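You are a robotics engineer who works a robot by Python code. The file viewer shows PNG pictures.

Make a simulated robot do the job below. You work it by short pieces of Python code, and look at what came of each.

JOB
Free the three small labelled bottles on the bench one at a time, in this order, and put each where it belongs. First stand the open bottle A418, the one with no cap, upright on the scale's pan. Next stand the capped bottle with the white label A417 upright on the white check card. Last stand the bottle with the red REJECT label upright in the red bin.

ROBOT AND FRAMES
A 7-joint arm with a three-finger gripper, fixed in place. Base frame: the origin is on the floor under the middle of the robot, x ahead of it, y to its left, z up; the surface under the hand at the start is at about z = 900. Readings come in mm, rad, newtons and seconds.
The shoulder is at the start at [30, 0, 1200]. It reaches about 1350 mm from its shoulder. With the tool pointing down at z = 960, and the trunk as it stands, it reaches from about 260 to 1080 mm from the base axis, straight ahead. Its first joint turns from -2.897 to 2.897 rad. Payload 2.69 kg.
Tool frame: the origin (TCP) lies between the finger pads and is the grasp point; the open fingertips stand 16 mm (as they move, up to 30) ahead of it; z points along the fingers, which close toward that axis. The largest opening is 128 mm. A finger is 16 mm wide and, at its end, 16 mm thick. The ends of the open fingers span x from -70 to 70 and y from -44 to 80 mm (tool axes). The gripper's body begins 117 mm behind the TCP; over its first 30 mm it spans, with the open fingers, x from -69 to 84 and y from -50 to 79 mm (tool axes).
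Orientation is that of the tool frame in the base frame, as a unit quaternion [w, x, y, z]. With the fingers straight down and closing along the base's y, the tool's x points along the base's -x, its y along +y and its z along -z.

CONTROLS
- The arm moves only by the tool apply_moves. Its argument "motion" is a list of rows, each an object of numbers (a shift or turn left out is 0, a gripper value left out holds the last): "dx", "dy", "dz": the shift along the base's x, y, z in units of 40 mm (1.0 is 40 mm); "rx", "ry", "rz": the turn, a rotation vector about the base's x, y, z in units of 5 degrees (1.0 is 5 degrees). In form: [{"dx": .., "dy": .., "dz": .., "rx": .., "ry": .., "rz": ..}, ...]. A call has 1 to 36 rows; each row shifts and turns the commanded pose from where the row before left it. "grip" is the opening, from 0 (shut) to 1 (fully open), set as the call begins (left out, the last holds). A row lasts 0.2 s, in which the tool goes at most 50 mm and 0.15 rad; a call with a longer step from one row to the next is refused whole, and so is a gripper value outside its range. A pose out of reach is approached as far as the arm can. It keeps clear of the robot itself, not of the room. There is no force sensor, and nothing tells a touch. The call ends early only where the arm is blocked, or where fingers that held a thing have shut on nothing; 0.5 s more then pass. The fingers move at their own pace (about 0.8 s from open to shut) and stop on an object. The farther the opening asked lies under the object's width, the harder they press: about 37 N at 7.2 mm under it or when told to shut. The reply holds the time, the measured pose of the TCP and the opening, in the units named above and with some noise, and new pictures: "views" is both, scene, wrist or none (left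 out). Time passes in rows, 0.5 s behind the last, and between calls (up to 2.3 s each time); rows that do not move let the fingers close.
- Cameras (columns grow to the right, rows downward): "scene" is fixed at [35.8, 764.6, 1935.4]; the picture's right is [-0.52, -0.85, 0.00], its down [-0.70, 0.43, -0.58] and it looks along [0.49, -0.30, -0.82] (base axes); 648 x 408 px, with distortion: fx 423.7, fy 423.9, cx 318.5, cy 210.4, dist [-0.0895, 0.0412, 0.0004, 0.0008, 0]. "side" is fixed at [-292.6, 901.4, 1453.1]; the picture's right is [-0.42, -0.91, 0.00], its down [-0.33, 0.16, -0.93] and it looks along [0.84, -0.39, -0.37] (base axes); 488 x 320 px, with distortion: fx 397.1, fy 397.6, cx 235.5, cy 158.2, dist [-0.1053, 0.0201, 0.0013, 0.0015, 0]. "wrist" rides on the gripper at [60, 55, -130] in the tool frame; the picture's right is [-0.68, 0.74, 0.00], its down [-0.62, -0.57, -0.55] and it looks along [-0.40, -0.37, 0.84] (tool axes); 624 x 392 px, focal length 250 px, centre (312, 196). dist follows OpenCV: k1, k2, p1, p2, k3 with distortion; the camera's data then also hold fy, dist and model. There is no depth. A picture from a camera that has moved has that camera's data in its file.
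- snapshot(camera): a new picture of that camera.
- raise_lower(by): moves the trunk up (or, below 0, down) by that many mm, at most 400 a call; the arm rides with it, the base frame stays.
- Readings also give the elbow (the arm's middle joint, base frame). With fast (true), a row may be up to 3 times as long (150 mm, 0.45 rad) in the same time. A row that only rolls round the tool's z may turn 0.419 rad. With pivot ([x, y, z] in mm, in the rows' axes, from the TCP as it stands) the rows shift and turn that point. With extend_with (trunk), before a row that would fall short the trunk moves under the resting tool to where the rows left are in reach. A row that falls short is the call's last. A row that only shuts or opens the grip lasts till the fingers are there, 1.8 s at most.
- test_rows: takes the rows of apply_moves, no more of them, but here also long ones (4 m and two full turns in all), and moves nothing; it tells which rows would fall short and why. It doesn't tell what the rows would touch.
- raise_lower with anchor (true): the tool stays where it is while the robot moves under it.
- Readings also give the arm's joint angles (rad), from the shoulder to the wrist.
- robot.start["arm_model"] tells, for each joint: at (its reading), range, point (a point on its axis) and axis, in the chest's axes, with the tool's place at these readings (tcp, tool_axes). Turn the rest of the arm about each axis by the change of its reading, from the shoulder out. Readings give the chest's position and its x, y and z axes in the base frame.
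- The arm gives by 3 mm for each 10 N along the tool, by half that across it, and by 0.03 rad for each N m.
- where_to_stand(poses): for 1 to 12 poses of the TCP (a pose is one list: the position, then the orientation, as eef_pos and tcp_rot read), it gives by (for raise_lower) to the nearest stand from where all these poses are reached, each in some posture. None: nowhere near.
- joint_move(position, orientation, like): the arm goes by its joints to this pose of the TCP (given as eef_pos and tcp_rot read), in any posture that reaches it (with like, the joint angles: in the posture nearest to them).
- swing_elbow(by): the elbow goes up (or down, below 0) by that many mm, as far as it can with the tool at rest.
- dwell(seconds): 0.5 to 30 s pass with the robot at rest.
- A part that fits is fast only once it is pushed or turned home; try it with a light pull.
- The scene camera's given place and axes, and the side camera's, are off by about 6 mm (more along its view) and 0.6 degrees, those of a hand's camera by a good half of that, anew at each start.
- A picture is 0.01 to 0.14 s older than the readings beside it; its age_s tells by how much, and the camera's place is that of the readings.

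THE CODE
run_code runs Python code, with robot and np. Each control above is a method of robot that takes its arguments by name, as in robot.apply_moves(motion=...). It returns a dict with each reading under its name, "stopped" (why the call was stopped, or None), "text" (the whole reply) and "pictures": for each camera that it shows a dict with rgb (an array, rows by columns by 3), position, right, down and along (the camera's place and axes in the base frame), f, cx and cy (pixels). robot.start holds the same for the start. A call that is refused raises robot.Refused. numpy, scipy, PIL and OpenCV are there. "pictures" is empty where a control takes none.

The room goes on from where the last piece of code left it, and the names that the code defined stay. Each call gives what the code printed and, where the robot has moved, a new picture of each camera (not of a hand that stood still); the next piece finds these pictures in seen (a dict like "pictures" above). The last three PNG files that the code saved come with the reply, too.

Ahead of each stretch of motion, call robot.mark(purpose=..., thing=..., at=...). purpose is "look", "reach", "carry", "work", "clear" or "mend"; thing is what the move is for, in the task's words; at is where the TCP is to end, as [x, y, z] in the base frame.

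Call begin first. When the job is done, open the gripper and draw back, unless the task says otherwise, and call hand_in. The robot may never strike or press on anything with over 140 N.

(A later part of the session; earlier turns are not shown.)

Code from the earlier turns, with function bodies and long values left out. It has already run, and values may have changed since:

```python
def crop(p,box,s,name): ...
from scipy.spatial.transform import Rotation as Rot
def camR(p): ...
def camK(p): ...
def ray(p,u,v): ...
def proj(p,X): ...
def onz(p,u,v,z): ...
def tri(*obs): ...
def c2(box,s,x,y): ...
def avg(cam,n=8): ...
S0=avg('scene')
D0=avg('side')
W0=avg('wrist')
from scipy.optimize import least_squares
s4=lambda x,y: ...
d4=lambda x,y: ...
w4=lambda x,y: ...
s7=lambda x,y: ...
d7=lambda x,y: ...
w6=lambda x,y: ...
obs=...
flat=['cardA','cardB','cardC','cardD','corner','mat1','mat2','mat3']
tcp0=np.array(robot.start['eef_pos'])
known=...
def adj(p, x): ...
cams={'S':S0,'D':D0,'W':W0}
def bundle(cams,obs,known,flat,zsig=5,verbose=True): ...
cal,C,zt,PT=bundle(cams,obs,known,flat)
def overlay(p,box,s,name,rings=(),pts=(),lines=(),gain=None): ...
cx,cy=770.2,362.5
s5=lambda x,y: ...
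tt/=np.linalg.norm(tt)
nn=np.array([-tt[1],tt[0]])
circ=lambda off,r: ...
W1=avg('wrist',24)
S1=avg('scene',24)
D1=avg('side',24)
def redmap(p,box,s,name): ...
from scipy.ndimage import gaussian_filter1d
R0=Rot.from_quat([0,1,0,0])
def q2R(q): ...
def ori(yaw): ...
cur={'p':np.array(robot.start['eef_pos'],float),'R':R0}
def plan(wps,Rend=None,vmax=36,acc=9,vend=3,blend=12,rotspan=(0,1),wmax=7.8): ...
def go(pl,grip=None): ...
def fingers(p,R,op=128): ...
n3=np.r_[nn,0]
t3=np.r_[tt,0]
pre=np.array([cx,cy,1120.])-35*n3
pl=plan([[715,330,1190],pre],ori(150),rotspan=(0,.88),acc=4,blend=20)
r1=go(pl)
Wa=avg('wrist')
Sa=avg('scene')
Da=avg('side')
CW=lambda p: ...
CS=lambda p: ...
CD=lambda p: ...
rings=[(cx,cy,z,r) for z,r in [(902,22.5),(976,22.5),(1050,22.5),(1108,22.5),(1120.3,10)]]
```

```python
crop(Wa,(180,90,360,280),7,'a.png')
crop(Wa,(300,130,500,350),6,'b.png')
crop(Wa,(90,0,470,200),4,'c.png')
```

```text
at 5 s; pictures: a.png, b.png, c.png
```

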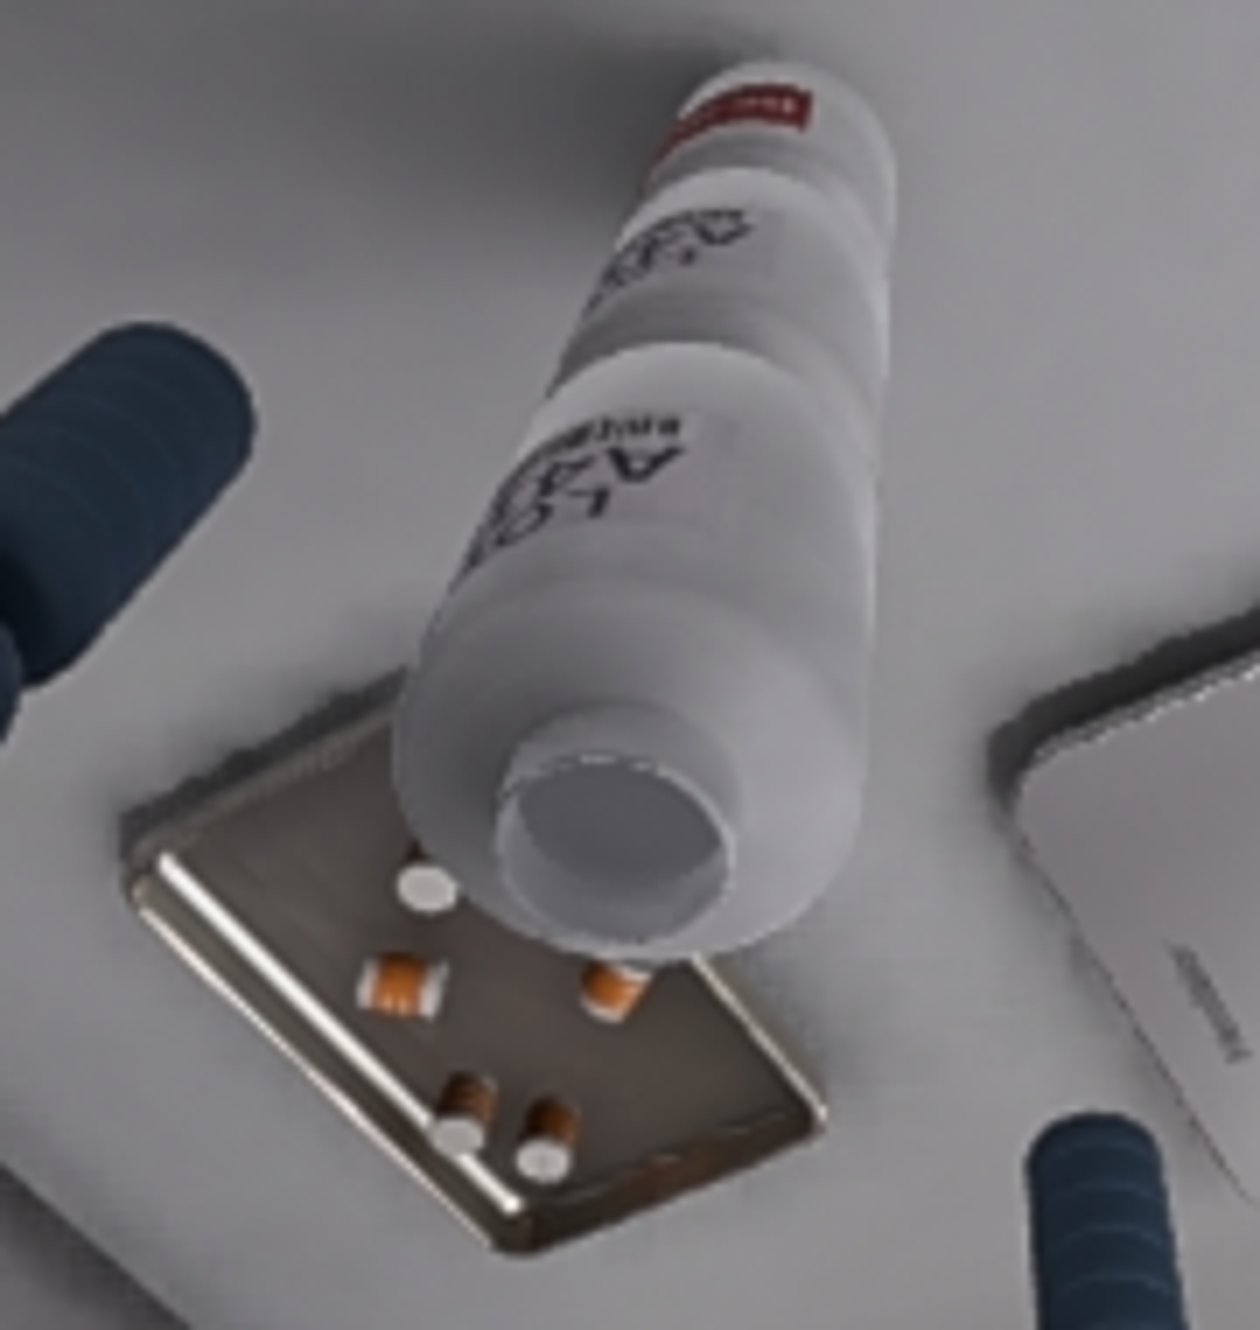

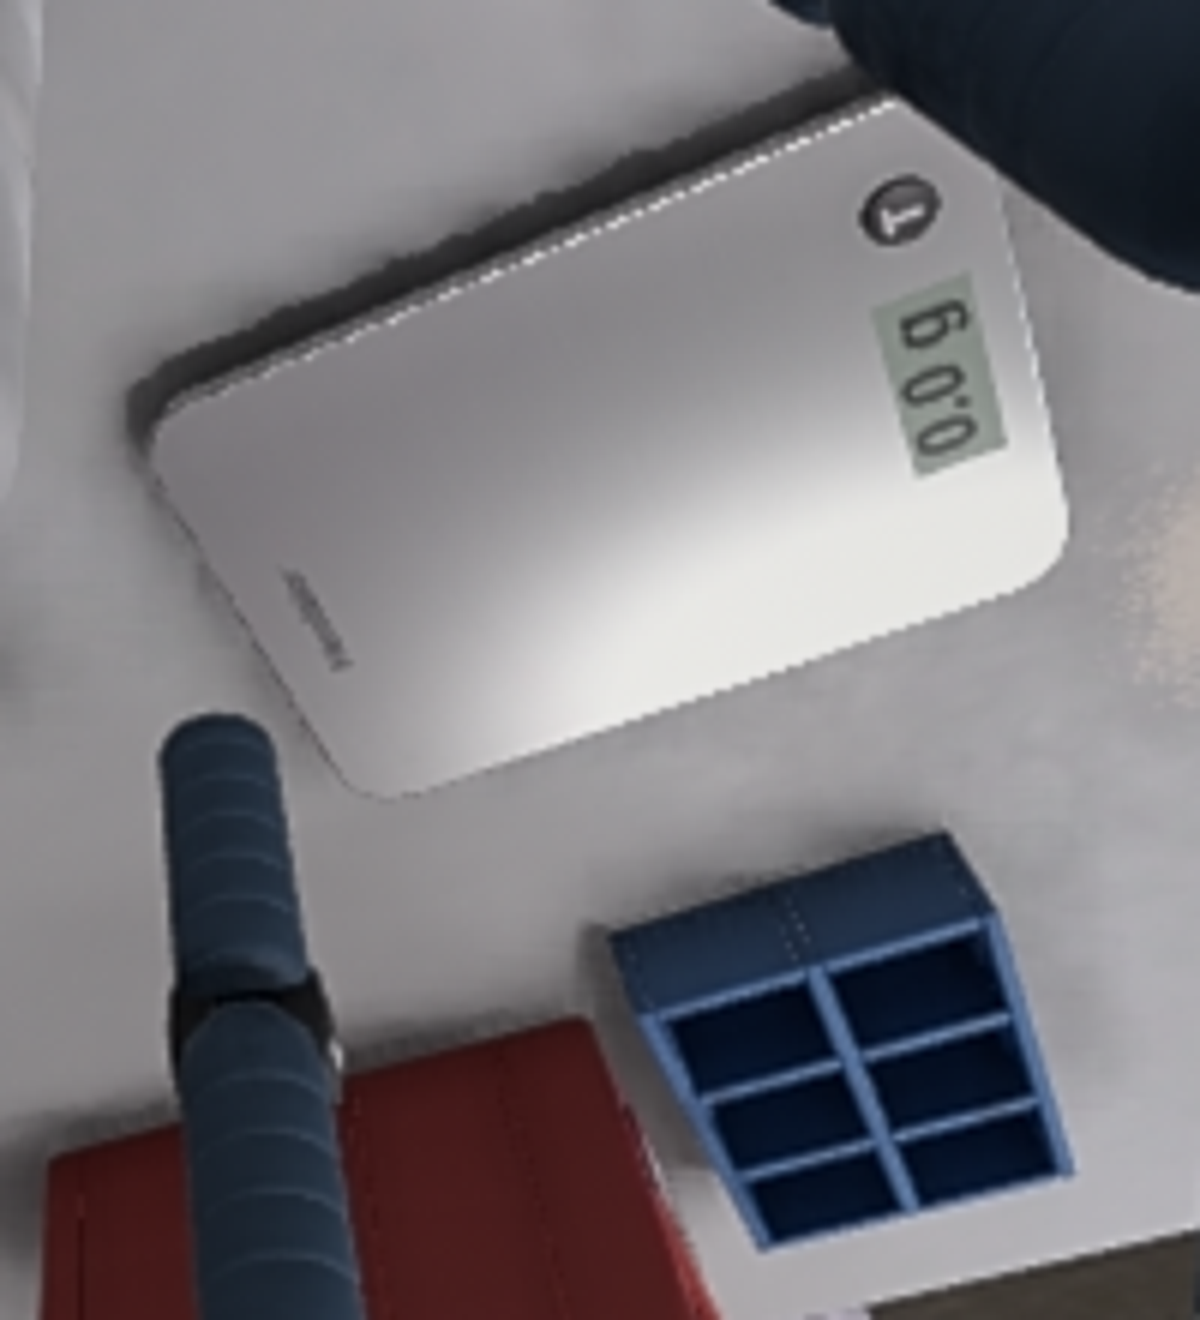

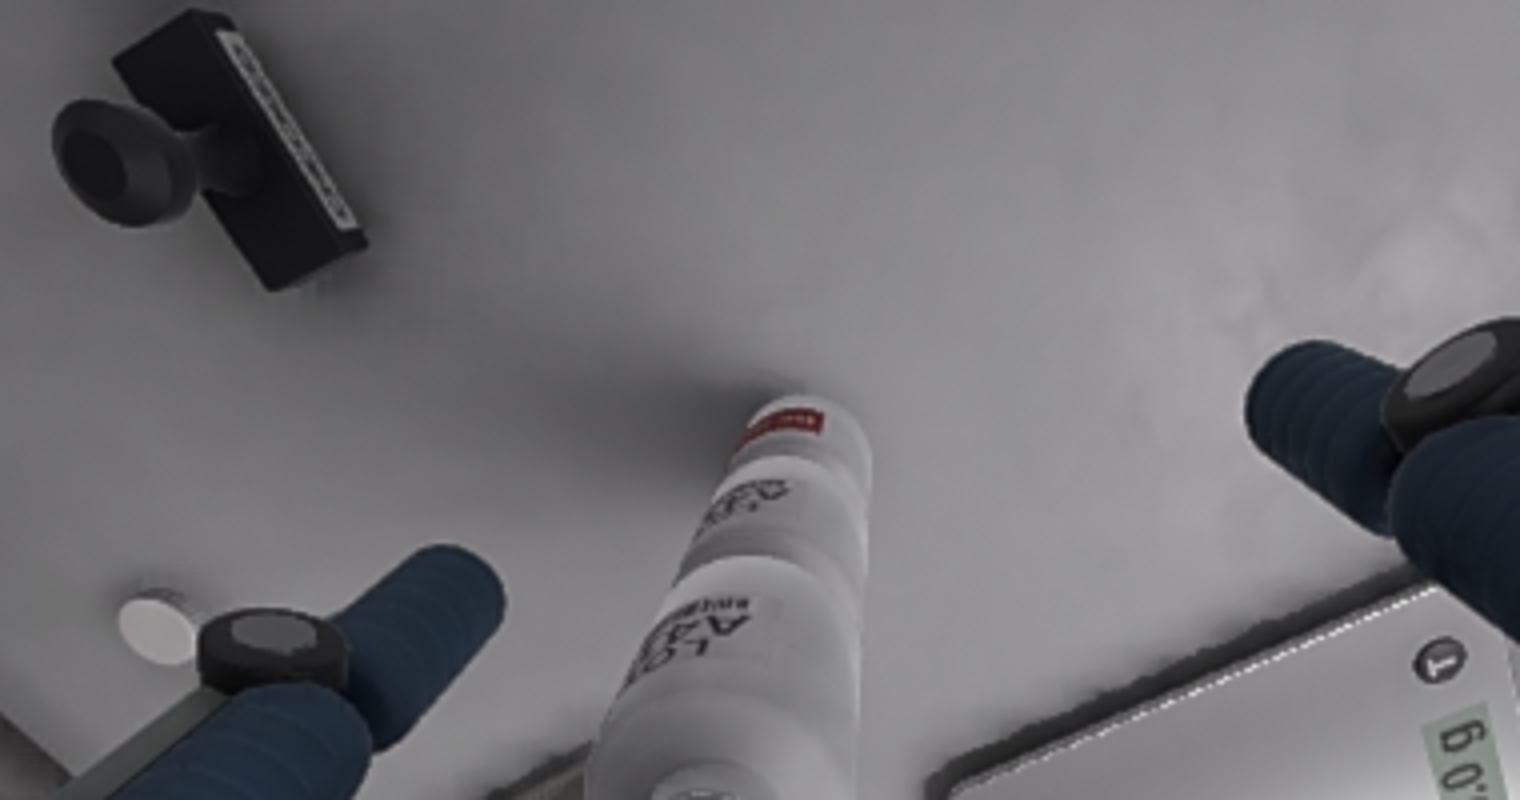

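```python
a7=lambda x,y:c2((180,90),7,x,y);a6=lambda x,y:c2((300,130),6,x,y);a4=lambda x,y:c2((90,0),4,x,y)
for n,uv in {'mouth':a7(614,851),'v1':a7(459,1132),'v2':a7(544,1160),'v4':a7(401,986),'tare':a6(900,210),'disp1':a6(869,307),'disp2':a6(970,269),
 'blue1':a6(640,1019),'blue2':a6(997,911),'blue3':a6(1076,1172),'blue4':a6(763,1252),'knob':a4(122,163)}.items(): obs[n]['Wa']=uv
obs['disp3']={'S':s4(925,517),'D':d4(969,496),'Wa':a6(1008,447)}
obs['disp4']={'S':s4(888,511),'D':d4(934,491),'Wa':a6(917,479)}
obs['cap']={'S':s4(491,88),'D':d4(592,253),'Wa':a4(160,631)}
sa6=lambda x,y:c2((230,0),6,x,y);da6=lambda x,y:c2((180,0),6,x,y)
obs['mat2']['S']=sa6(988,512);obs['mat3']['S']=sa6(1003,349)
pa=np.array(r1['eef_pos']);Ra=q2R(r1['tcp_rot']);F=fingers(pa,Ra);print(F)
known2=known+[('S',sa6(695,813),F[0]),('S',sa6(457,918),F[2]),('D',da6(602,744),F[0]),('D',da6(386,775),F[2])]
cams['Wa']=Wa
cal,C,zt,PT=bundle(cams,obs,known2,flat)
mx,my,mz=PT['mouth']
rings=[(mx,my,z,r) for z,r in [(zt,22.5),(976,22.5),(1050,22.5),(1106,22.5),(mz,11)]]+[(*f,8) for f in F]+[(*(f+[0,0,20]),8) for f in F]
overlay(C['Wa'],(165,75,455,300),5,'a.png',rings)
j=r1['joint angles'];az=-j[0];ax=np.array([-np.sin(az),np.cos(az),0]);ra=np.array([np.cos(az),np.sin(az),0]);wc=pa+[0,0,280]
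Ls=[circ(-40,38),circ(38,38),circ(48,24)]
overlay(CD(Da),(225,0,305,70),14,'b.png',lines=Ls)
overlay(CS(Sa),(280,0,370,90),12,'c.png',lines=Ls)
```

```text
[[ 709.2  274.4 1103.2]
 [ 817.2  336.7 1103.3]
 [ 709.2  399.1 1103.4]]
cost 26.792107958151476 table 902.3051326025613 1.4673446385738964
[-0.5 -0.3  4. ] [-0.42, -0.3, -0.11]
[ 0.5 -0.7  0. ] [-0.08, 0.25, -0.19]
[-1.5  0.7  3.5] [0.2, -0.06, 0.23]
cardA [747.7 162.7 902.5] [1.2 1.1 1.6] [0.3, 0.2, 0.2]
cardB [711.7  41.  902.1] [1.3 1.4 1.6] [0.2, 0.2, 0.2]
cardC [639.5  63.7 902.4] [1.1 1.2 1.5] [0.1, 0.2, 0.1]
cardD [675.8 184.7 902.5] [1.  1.  1.5] [0.5, 0.6, 0.2]
corner [1076.9 -388.4  902.2] [3.  3.1 1.6] [0.1, 0.3, 0.3]
mat1 [1115.3  -18.   902.2] [2.5 2.  1.6] [0.1, 0.4, 0.2]
mat2 [ 999.4 -148.4  902.3] [2.3 2.2 1.6] [0.1, 0.0, 0.1]
mat3 [1131.7 -262.3  902.3] [2.9 2.8 1.6] [0.1, 0.2, 0.1]
tare [532.1 357.3 920.3] [0.5 0.4 1.1] [0.2, 0.2, 0.1, 0.2]
disp1 [523.  383.3 918.9] [0.5 0.5 1.1] [0.3, 0.2, 0.1, 0.1]
disp2 [506.3 366.1 920.2] [0.6 0.5 1.1] [0.2, 0.2, 0.2, 0.1]
v1 [787.9 619.7 920.2] [0.9 0.9 1.3] [0.1, 0.0, 0.2, 0.2]
v2 [764.7 622.  920.5] [0.9 0.9 1.3] [0.1, 0.2, 0.2, 0.2]
v3 [757.5 562.1 913.3] [1.1 0.8 1.6] [0.1, 0.1, 0.1]
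v4 [810.  580.7 912.1] [0.9 0.9 1.4] [0.2, 0.4, 0.5, 0.1]
knob [943.7 323.1 965. ] [1.3 0.8 1.7] [0.1, 0.4, 0.4, 0.1]
ink1 [1120.7  299.5  906.9] [3.4 1.5 2.7] [0.2, 0.1, 0.1]
ink2 [1194.4  224.1  909.4] [4.2 1.9 3. ] [0.2, 0.1, 0.1]
ink3 [1096.8  123.2  916.4] [3.9 2.3 3.1] [0.2, 0.1, 0.1]
mouth [ 768.7  361.9 1120.3] [0.6 0.5 0.9] [0.2, 0.4, 0.2, 0.1]
blue1 [450.7 642.6 935.6] [1.1 1.1 1.1] [0.3, 0.5, 0.2]
blue2 [367.9 559.2 934.9] [1.1 1.  1.1] [0.3, 0.3, 0.2]
blue3 [246.  680.7 934.5] [1.4 1.4 1.1] [0.8, 0.6, 0.0]
blue4 [329.  763.3 935.5] [1.4 1.4 1.2] [0.3, 0.2, 0.4]
bin1 [ 607.6  837.8 1024. ] [2.1 1.4 1.9] [0.3, 0.3]
bin2 [ 438.9  682.3 1024.2] [1.6 1.2 1.7] [0.3, 0.3]
bin4 [ 510.3  945.5 1022.8] [2.1 1.7 1.8] [0.1, 0.1]
bin3b [344.7 788.4 900.3] [1.8 1.5 2. ] [0.2, 0.2]
disp3 [462.3 409.5 918.6] [0.8 0.7 1.1] [0.3, 0.1, 0.2]
disp4 [478.8 426.6 917.8] [0.8 0.7 1.1] [0.3, 0.3, 0.0]
cap [981.  488.9 908.5] [1.3 1.1 1.6] [0.1, 0.1, 0.1]
[array([ 0. , -0.1]), array([-0.2,  0.2]), array([-0.1, -0.4]), array([-0.1, -0.2]), array([-0., -0.]), array([-0. ,  0.1]), array([0.1, 0.2]), array([0.3, 0.2]), array([0.3, 0.2]), array([ 0., -0.])]
at 5 s; pictures: a.png, b.png, c.png
```

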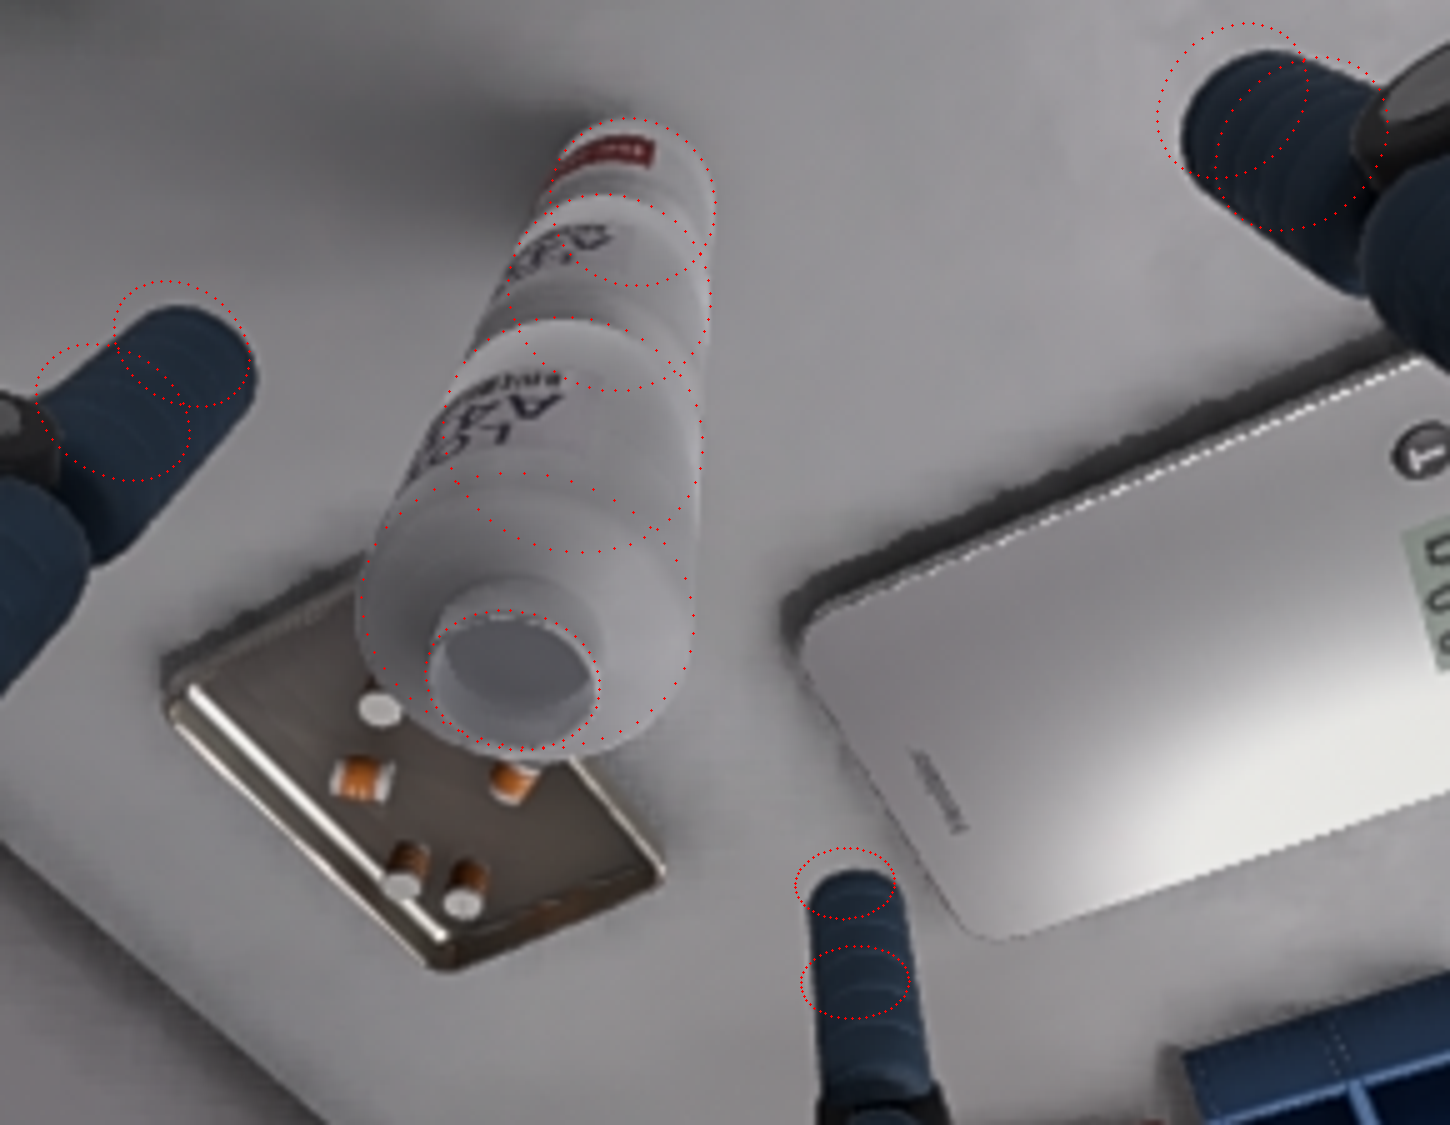

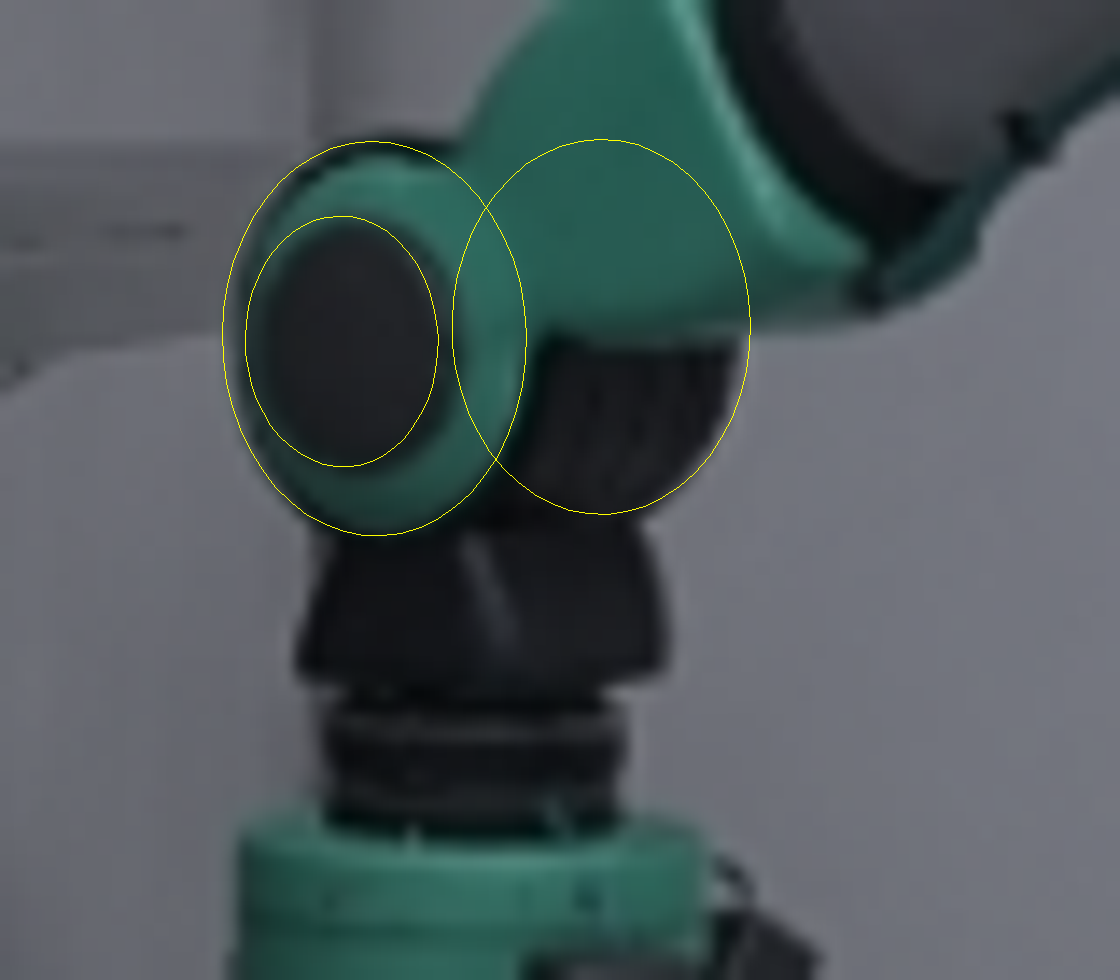

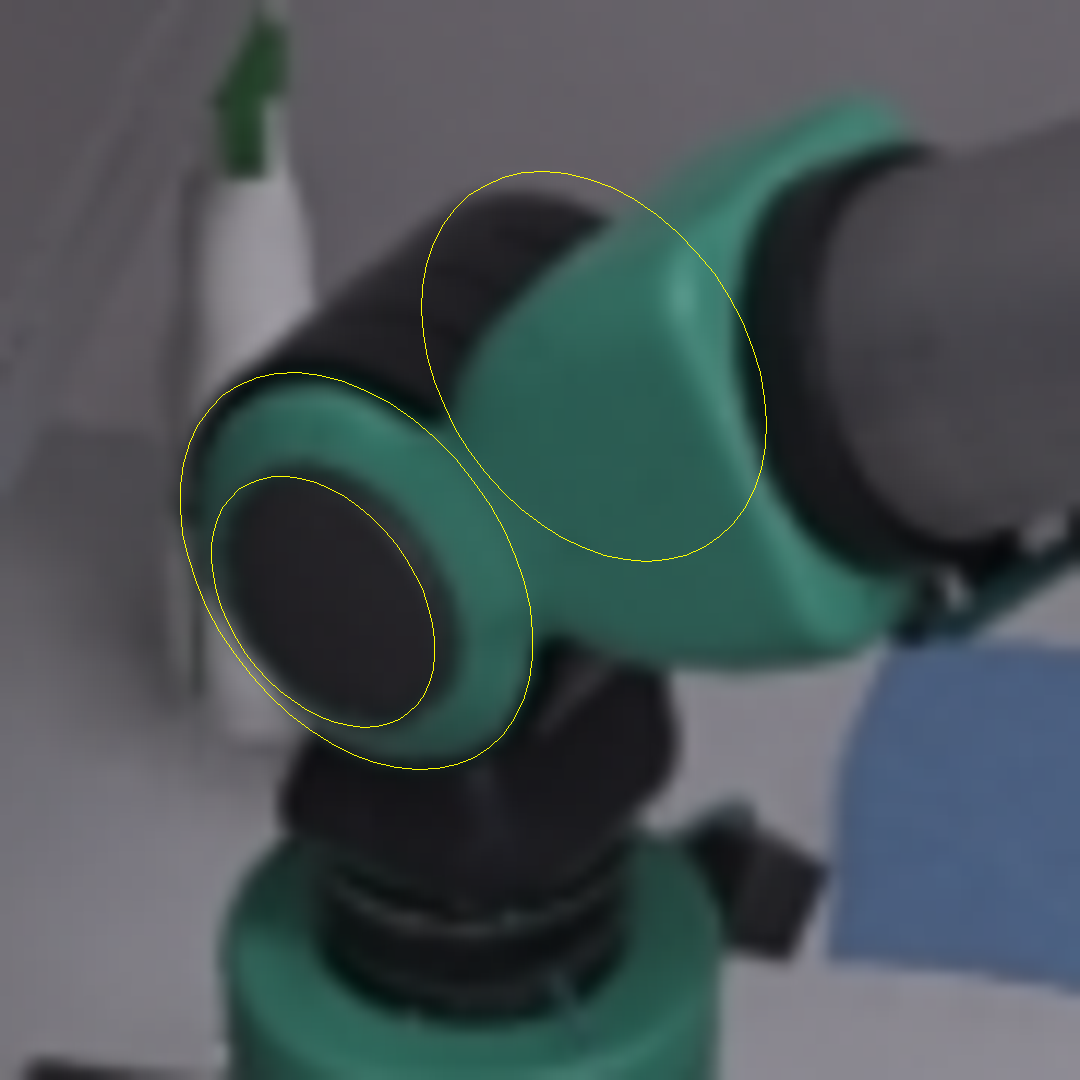

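```python
from scipy.ndimage import map_coordinates
# wrist camera in the tool frame (nominal)
def to_tool(p,pos,R):
    q=dict(p);q['position']=R.inv().apply(np.array(p['position'])-pos)
    for k in('right','down','along'):q[k]=R.inv().apply(p[k])
    return q
rs=[robot.snapshot(camera='wrist') for _ in range(10)]
print(rs[0].keys(),rs[0]['text'])
print(np.array([r['pictures']['wrist']['position'] for r in rs]))
WT=to_tool(Wa,pa,Ra);print(WT['position'],to_tool(W0,tcp0,q2R(robot.start['tcp_rot']))['position'])
dirs=np.array([[0,1,0],[.866,-.5,0],[-.866,-.5,0]])
g=W1['rgb'].astype(float)[:,:,0];ga=Wa['rgb'].astype(float)[:,:,0]
Wt=adj(WT,cal[12:18]+np.r_[-1.3,-1.9,0,0,0,0]);E=[]
for i,dv in enumerate(dirs):
    c=72*dv;v=(c-Wt['position'])*[1,1,0];v/=np.linalg.norm(v);sd_=np.array([-v[1],v[0],0])
    for z in np.arange(-12,11,3):
        for sg in(-1,1):
            rr=np.linspace(5,11,61);uv=proj(Wt,c+[0,0,z]+sg*np.outer(rr,sd_))
            pr=map_coordinates(ga,[uv[:,1],uv[:,0]],order=1)
            lo,hi=pr[:10].mean(),pr[-10:].mean()
            if hi-lo>50:
                k=np.argmax(pr>(lo+hi)/2);E.append((i,uv[k],z,sg,rr[k]))
for i in range(3):
    for sg in(-1,1):print(i,sg,[(int(e[2]),round(float(e[4]),1)) for e in E if e[0]==i and e[3]==sg])
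```

```text
dict_keys(['stopped', 'text', 'taken', 'pictures']) taken
[[ 768.7  260.  1250.3]
 [ 768.7  260.  1250.3]
 [ 768.7  260.  1250.3]
 [ 768.7  260.  1250.3]
 [ 768.7  260.  1250.3]
 [ 768.7  260.  1250.3]
 [ 768.7  260.  1250.3]
 [ 768.7  260.  1250.3]
 [ 768.7  260.  1250.3]
 [ 768.7  260.  1250.3]]
[  58.7   54.4 -131.1] [  61.7   54.9 -129.1]
0 -1 [(-6, 9.4), (-3, 8.1), (0, 8.0), (3, 8.1), (6, 7.9), (9, 7.9)]
0 1 [(-12, 7.3), (-9, 7.4), (-6, 7.4), (-3, 7.6), (0, 7.6), (3, 7.7), (6, 7.7), (9, 7.8)]
1 -1 [(-12, 7.8), (-9, 7.9), (-6, 7.9), (-3, 8.0), (0, 8.1), (3, 8.1), (6, 8.2), (9, 8.3)]
1 1 [(-9, 8.4), (-6, 7.9), (-3, 7.7), (0, 7.7), (3, 7.6), (6, 7.6), (9, 7.5)]
2 -1 [(-12, 8.0), (-9, 8.0), (-6, 7.9), (-3, 8.0), (0, 8.0), (3, 8.1), (6, 7.9), (9, 8.1)]
2 1 [(-12, 7.5), (-9, 7.4), (-6, 7.4), (-3, 7.4), (0, 7.5), (3, 7.5), (6, 7.4), (9, 7.4)]
at 5 s; pictures: none, as the robot has not moved
```

```python
al=np.array([-60,-55,0.]);al/=np.linalg.norm(al);el=np.arcsin(.8369)
Rt=(Rot.concatenate([Rot.from_matrix(camR(to_tool(W0,tcp0,R0))),Rot.from_matrix(camR(to_tool(Wa,pa,ori(150))))]).mean()).as_matrix()
def wcam(p,pos,R):
    q=dict(p);q['position']=np.array(pos)+R.apply([60,55,-130.])
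    q['right'],q['down'],q['along']=R.apply(Rt);return q
WT=wcam(Wa,np.zeros(3),Rot.identity())
cams={'S':S0,'D':D0,'W':wcam(W0,tcp0,R0),'Wa':wcam(Wa,pre,ori(150))}
F=fingers(pre,ori(150))
known2=known+[('S',sa6(695,813),F[0]),('S',sa6(457,918),F[2]),('D',da6(602,744),F[0]),('D',da6(386,775),F[2])]
def bundle2(show=()):
    names=list(obs);wv=[c for c in cams if c[0]=='W'];k0=21+6*len(wv)
    X0=np.array([tri(*[(cams[c],*uv) for c,uv in obs[n].items()])[0] for n in names])
    def unpack(x):
        C={c:adj(p,x[{'S':0,'D':6,'W':12}[c[0]]:][:6]+(x[21+6*wv.index(c):][:6] if c in wv else 0)) for c,p in cams.items()}
        return C,x[18],x[k0:].reshape(-1,3)
    idx={c:[i for i,n in enumerate(names) if c in obs[n]] for c in cams};UV={c:np.array([obs[names[i]][c] for i in idx[c]]) for c in cams}
    Euv=np.array([e[1] for e in E if e[4]<8.35]);Ei=np.array([e[0] for e in E if e[4]<8.35])
    def res(x):
        C,zt,X=unpack(x);r=[]
        for c in cams: r+=list(((proj(C[c],X[idx[c]])-UV[c])/0.3).ravel())
        r+=[(X[names.index(n),2]-zt)/.7 for n in flat]
        for c,uv,Xi in known2: r+=list((proj(C[c],Xi)[0]-uv)/0.5)
        for i,k in ((0,1),(6,1),(12,.55)):
            r+=list(x[i:i+3]/(k*np.array([4,4,7])));r+=list(x[i+3:i+6]/(k*np.radians(.45)))
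        for i in range(len(wv)): r+=list(x[21+6*i:][:6]/np.r_[.5,.5,.5,.002,.002,.002])
        w=adj(WT,x[12:18]);d=np.c_[(Euv-[312,196])/w['f'],np.ones(len(Euv))]@camR(w);d=d[:,:2]/np.linalg.norm(d[:,:2],axis=1,keepdims=True)
        v=(x[19]*dirs[Ei]-w['position'])[:,:2];r+=list((np.abs(v[:,0]*d[:,1]-v[:,1]*d[:,0])-x[20])/.4)
        r+=[(zt-900)/5,(x[19]-72)/.5,(x[20]-8)/.5]
        return np.array(r)
    sol=least_squares(res,np.r_[np.zeros(18),900,72,8,np.zeros(6*len(wv)),X0.ravel()],x_scale='jac',loss='soft_l1',f_scale=2)
    C,zt,X=unpack(sol.x);sd=np.sqrt(np.diag(np.linalg.inv(sol.jac.T@sol.jac)))
    print('cost',sol.cost,'table',zt,sd[18],sol.x[19:21])
    for i in [0,6,12]+list(range(21,k0,6)): print(sol.x[i:i+3],np.degrees(sol.x[i+3:i+6]).round(2).tolist())
    for n,Xi,s in zip(names,X,sd[k0:].reshape(-1,3)):
        if n in show: print(n,Xi,s,[round(float(np.linalg.norm(proj(C[c],Xi)[0]-uv)),1) for c,uv in obs[n].items()])
    return sol.x[:18],C,zt,dict(zip(names,X))
cal,C,zt,PT=bundle2(['mouth','tare','disp1','disp2','disp3','disp4','cap','cardA','cardC'])
mx,my,mz=PT['mouth']
rings=[(mx,my,z,r) for z,r in [(zt,22.5),(976,22.5),(1050,22.5),(1106,22.5),(mz,11)]]+[(*f,8) for f in F]+[(*(f+[0,0,20]),8) for f in F]
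overlay(C['Wa'],(165,75,455,300),5,'a.png',rings)
top=tri((C['S'],*s5(938,997)),(C['D'],*s5(693,96)));bot=tri((C['S'],*s5(962,1058)),(C['D'],*s5(700,190)));print(top,bot,top[0]@n3,PT['mouth']@n3)
for uv in [(1300,310),(1472,5)]: print(onz(C['S'],*s5(*uv),top[0][2])@n3)
```

```text
cost 34.32301134903531 table 901.6703788260055 1.4239318187361574 [72.2  7.8]
[-0.6  2.4  2.2] [-0.27, -0.31, -0.15]
[ 0.6  1.7 -1.7] [0.03, 0.23, -0.21]
[-2.8  0.2  3.4] [0.14, -0.03, 0.15]
[ 0.2 -0.1 -0. ] [0.05, 0.03, 0.01]
[ 0.1 -0.  -0. ] [-0.02, 0.02, 0.01]
cardA [749.7 161.4 901.8] [1.3 1.1 1.5] [0.3, 0.2, 0.2]
cardC [641.2  62.2 901.7] [1.1 1.3 1.5] [0.1, 0.3, 0.1]
tare [533.5 356.7 918.6] [0.7 0.7 1.1] [0.2, 0.2, 0.2, 0.1]
disp1 [524.3 382.7 917.3] [0.7 0.7 1.1] [0.2, 0.3, 0.1, 0.1]
disp2 [507.5 365.4 918.6] [0.7 0.7 1.1] [0.2, 0.2, 0.2, 0.1]
mouth [ 770.9  361.6 1119.8] [0.6 0.6 0.9] [0.3, 0.3, 0.2, 0.0]
disp3 [463.5 408.9 917. ] [0.9 0.9 1.2] [0.3, 0.1, 0.2]
disp4 [480.  426.1 916.2] [0.9 0.9 1.2] [0.3, 0.3, 0.0]
cap [982.7 489.  908.3] [1.4 1.1 1.6] [0.2, 0.1, 0.1]
(array([ 459. ,  741.7, 1427.8]), [0.6, 0.6]) (array([ 460.4,  741.6, 1394.3]), [0.0, 0.0]) 849.3007968965481 800.4265317433574
849.9897386324853
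847.8815336090719
at 5 s; pictures: a.png
```

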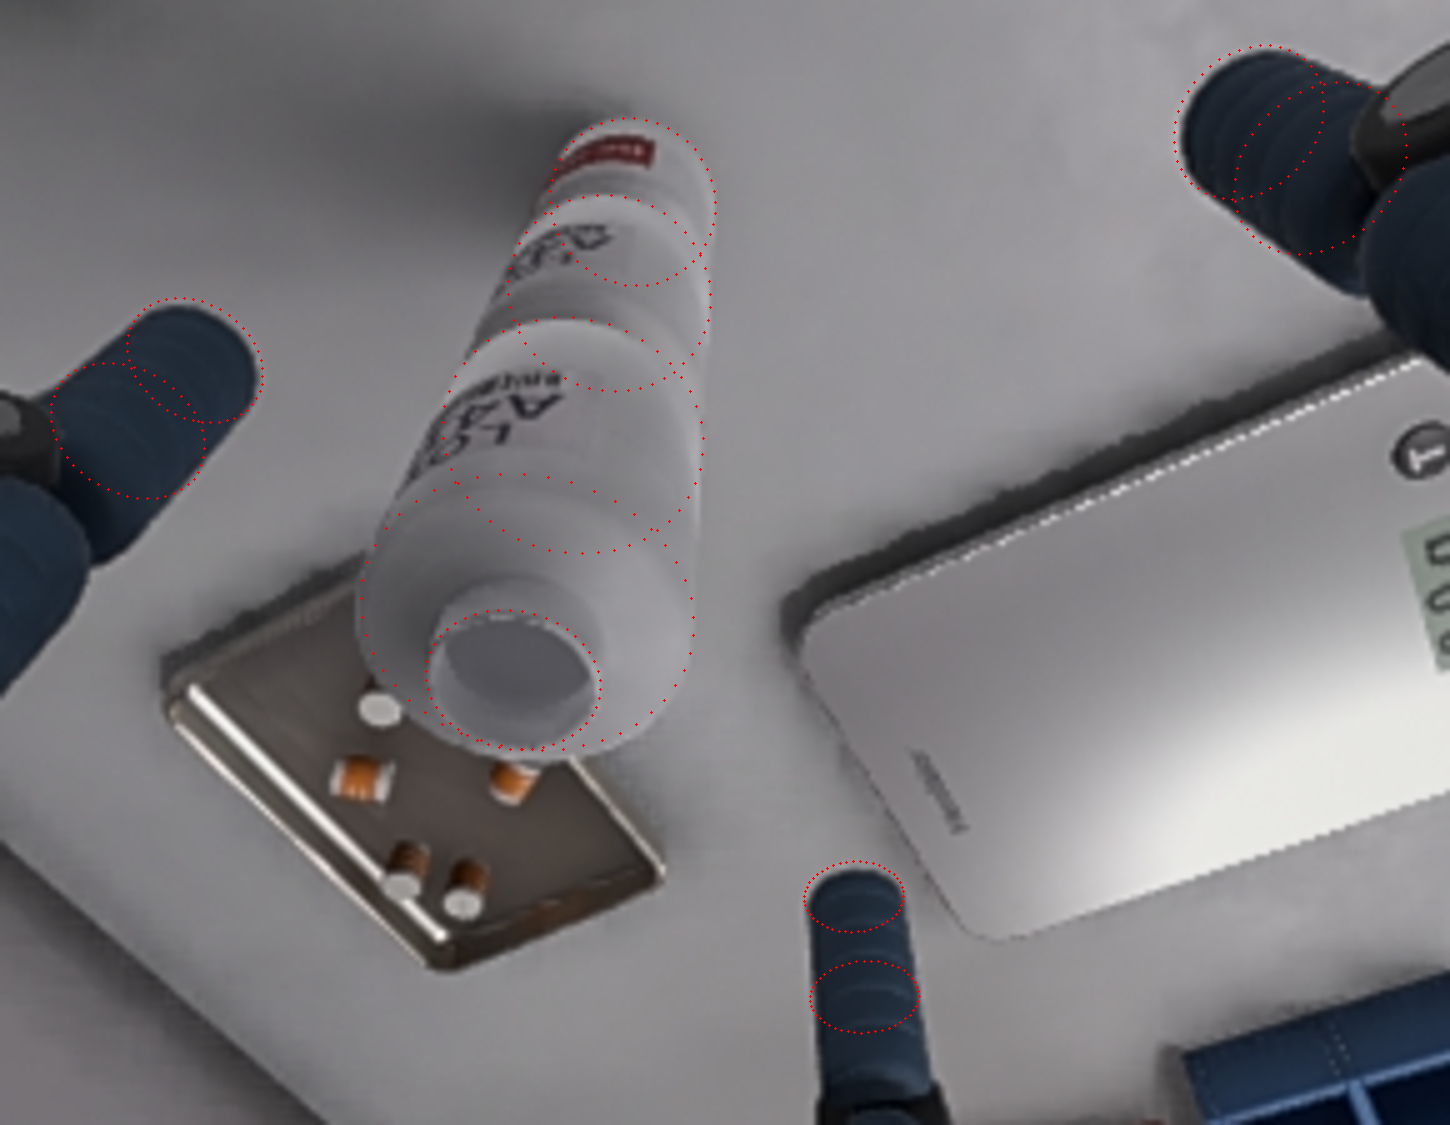

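```python
cx,cy=771.0,361.6
CW=lambda p:adj(wcam(p,cur['p'],cur['R']),cal[12:18])
Rg=Rot.from_rotvec(np.radians(1.5)*t3)*ori(150)
g1=np.array([cx,cy,1085.])-0.2*n3
pl=plan([g1-20*n3+[0,0,4],g1],Rg,vmax=12,acc=4,vend=2,blend=6)
robot.mark(purpose='reach',thing='open bottle A418',at=g1.tolist())
r2=go(pl,grip=110/128)
Wb=CW(avg('wrist',4))
rings=[(cx,cy,z,r) for z,r in [(zt,22.5),(976,22.5),(1050,22.5),(1106,22.7),(mz,11)]]
overlay(Wb,(200,40,450,290),5,'a.png',rings)
crop(avg('side',4),(180,0,340,195),6,'b.png')
```

```text
clock: 7.6
eef_pos: [771.0, 361.0, 1084.2]
tcp_rot: [-0.01, 0.966, -0.259, 0.005]
opening: 110.2
joint angles: [-0.452, 0.532, 0.248, 1.361, 0.009, 0.977, -2.171]
elbow: [359.8, 160.6, 1602.6]
joints allow a turn about the tool's z of: [5.061, -0.698]
trunk travel left (down, up): [-147.0, 203.0]
chest position: [0.5, 0.5, 1199.3]
chest axes: [[1.0, -0.0002, -0.0001], [0.0002, 1.0, -0.0001], [0.0001, 0.0001, 1.0]]
stopped None pos err [ 0.1 -0.5 -0.8] rot err deg [-0.1, 0.21, -0.02]
at 8 s; pictures: scene, wrist, side, a.png, b.png
```

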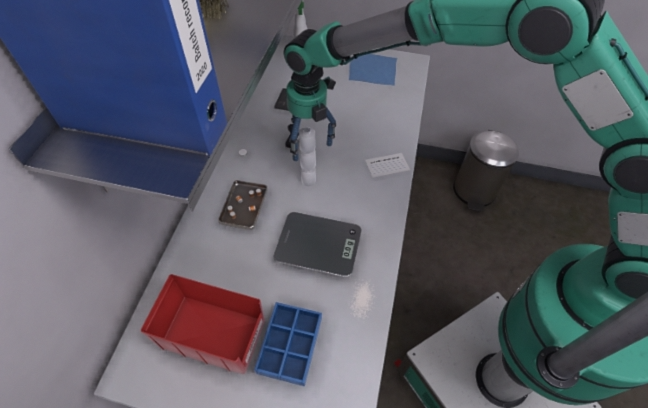

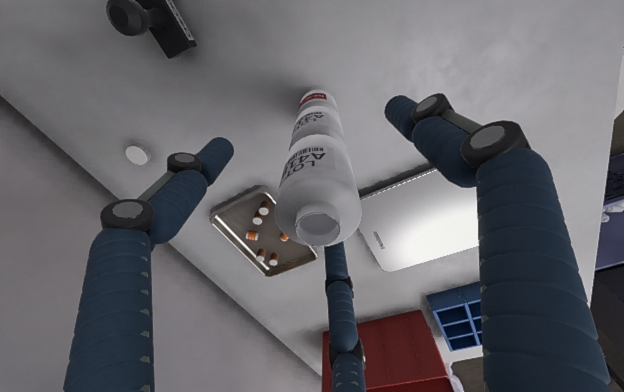

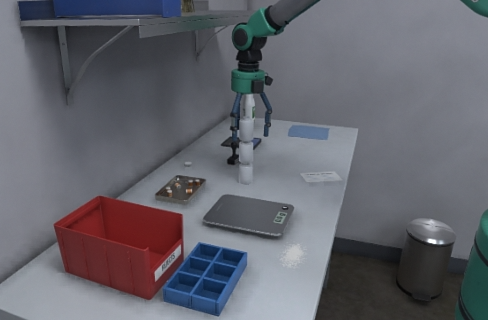

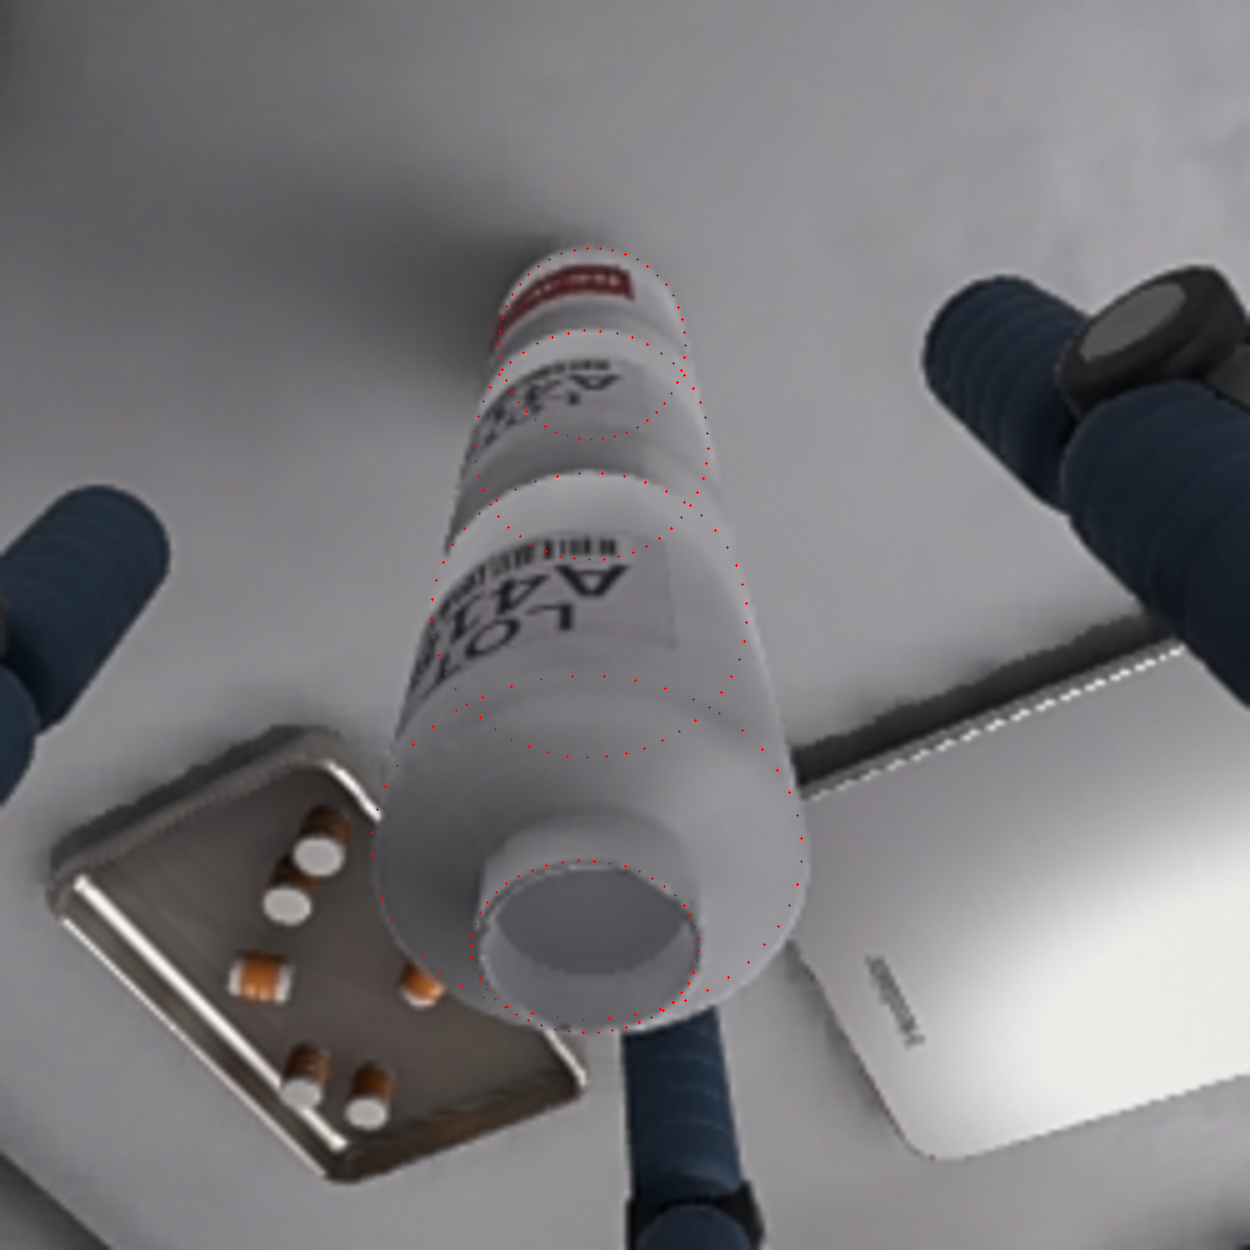

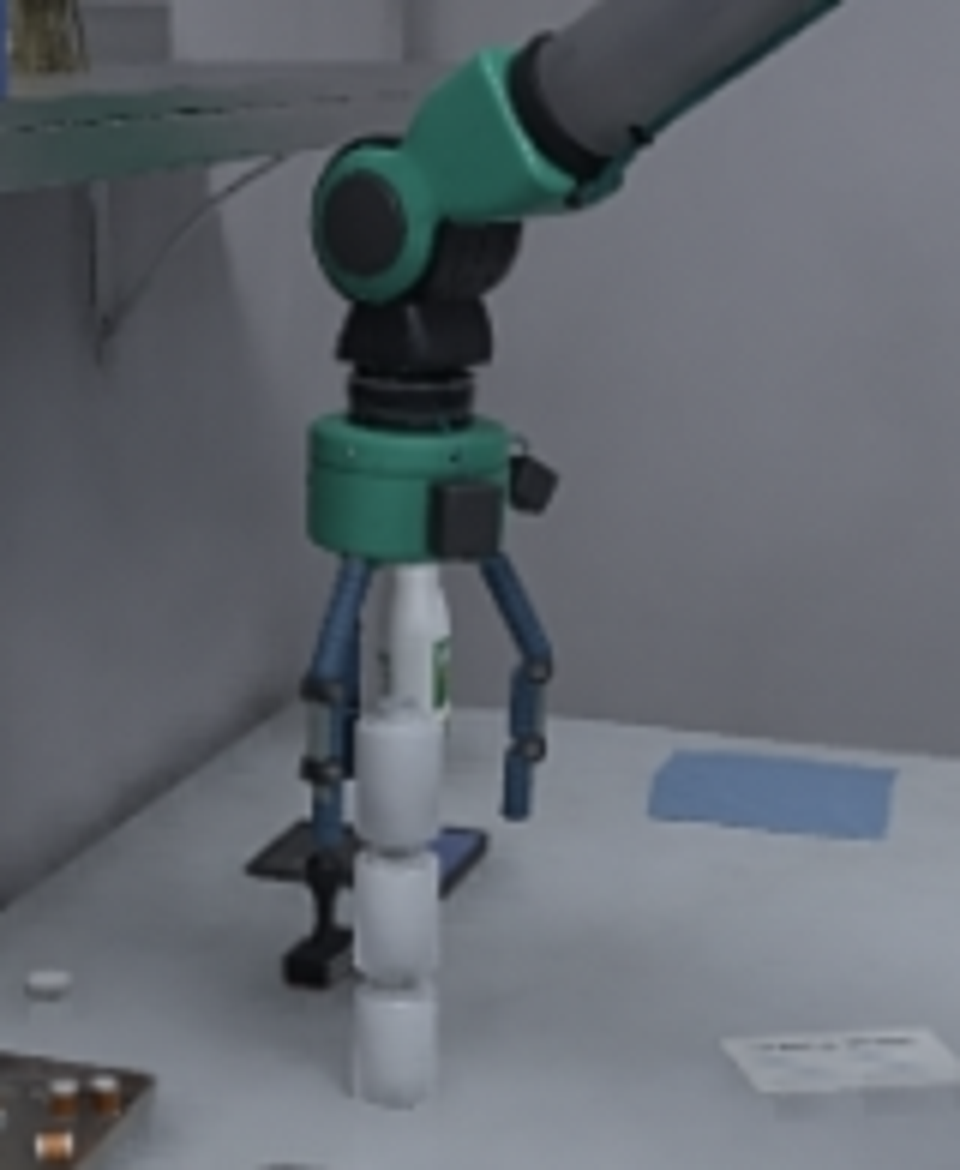

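```python
def grip(mm):
    r=robot.apply_moves(motion=[{'dx':0}],grip=mm/128);print(r['text']);return r
r3=grip(40)
Wc=CW(avg('wrist',4))
overlay(Wc,(200,40,450,290),5,'a.png',rings)
crop(avg('side',4),(210,90,290,195),10,'b.png')
```

```text
clock: 9.7
eef_pos: [771.3, 360.9, 1084.3]
tcp_rot: [-0.012, 0.966, -0.258, 0.006]
opening: 43.8
joint angles: [-0.45, 0.531, 0.25, 1.363, 0.01, 0.974, -2.173]
elbow: [361.6, 159.4, 1600.4]
joints allow a turn about the tool's z of: [5.061, -0.698]
trunk travel left (down, up): [-147.0, 203.0]
chest position: [0.5, 0.4, 1199.3]
chest axes: [[1.0, -0.0002, -0.0001], [0.0002, 1.0, 0.0], [0.0001, 0.0, 1.0]]
at 10 s; pictures: scene, wrist, side, a.png, b.png
```

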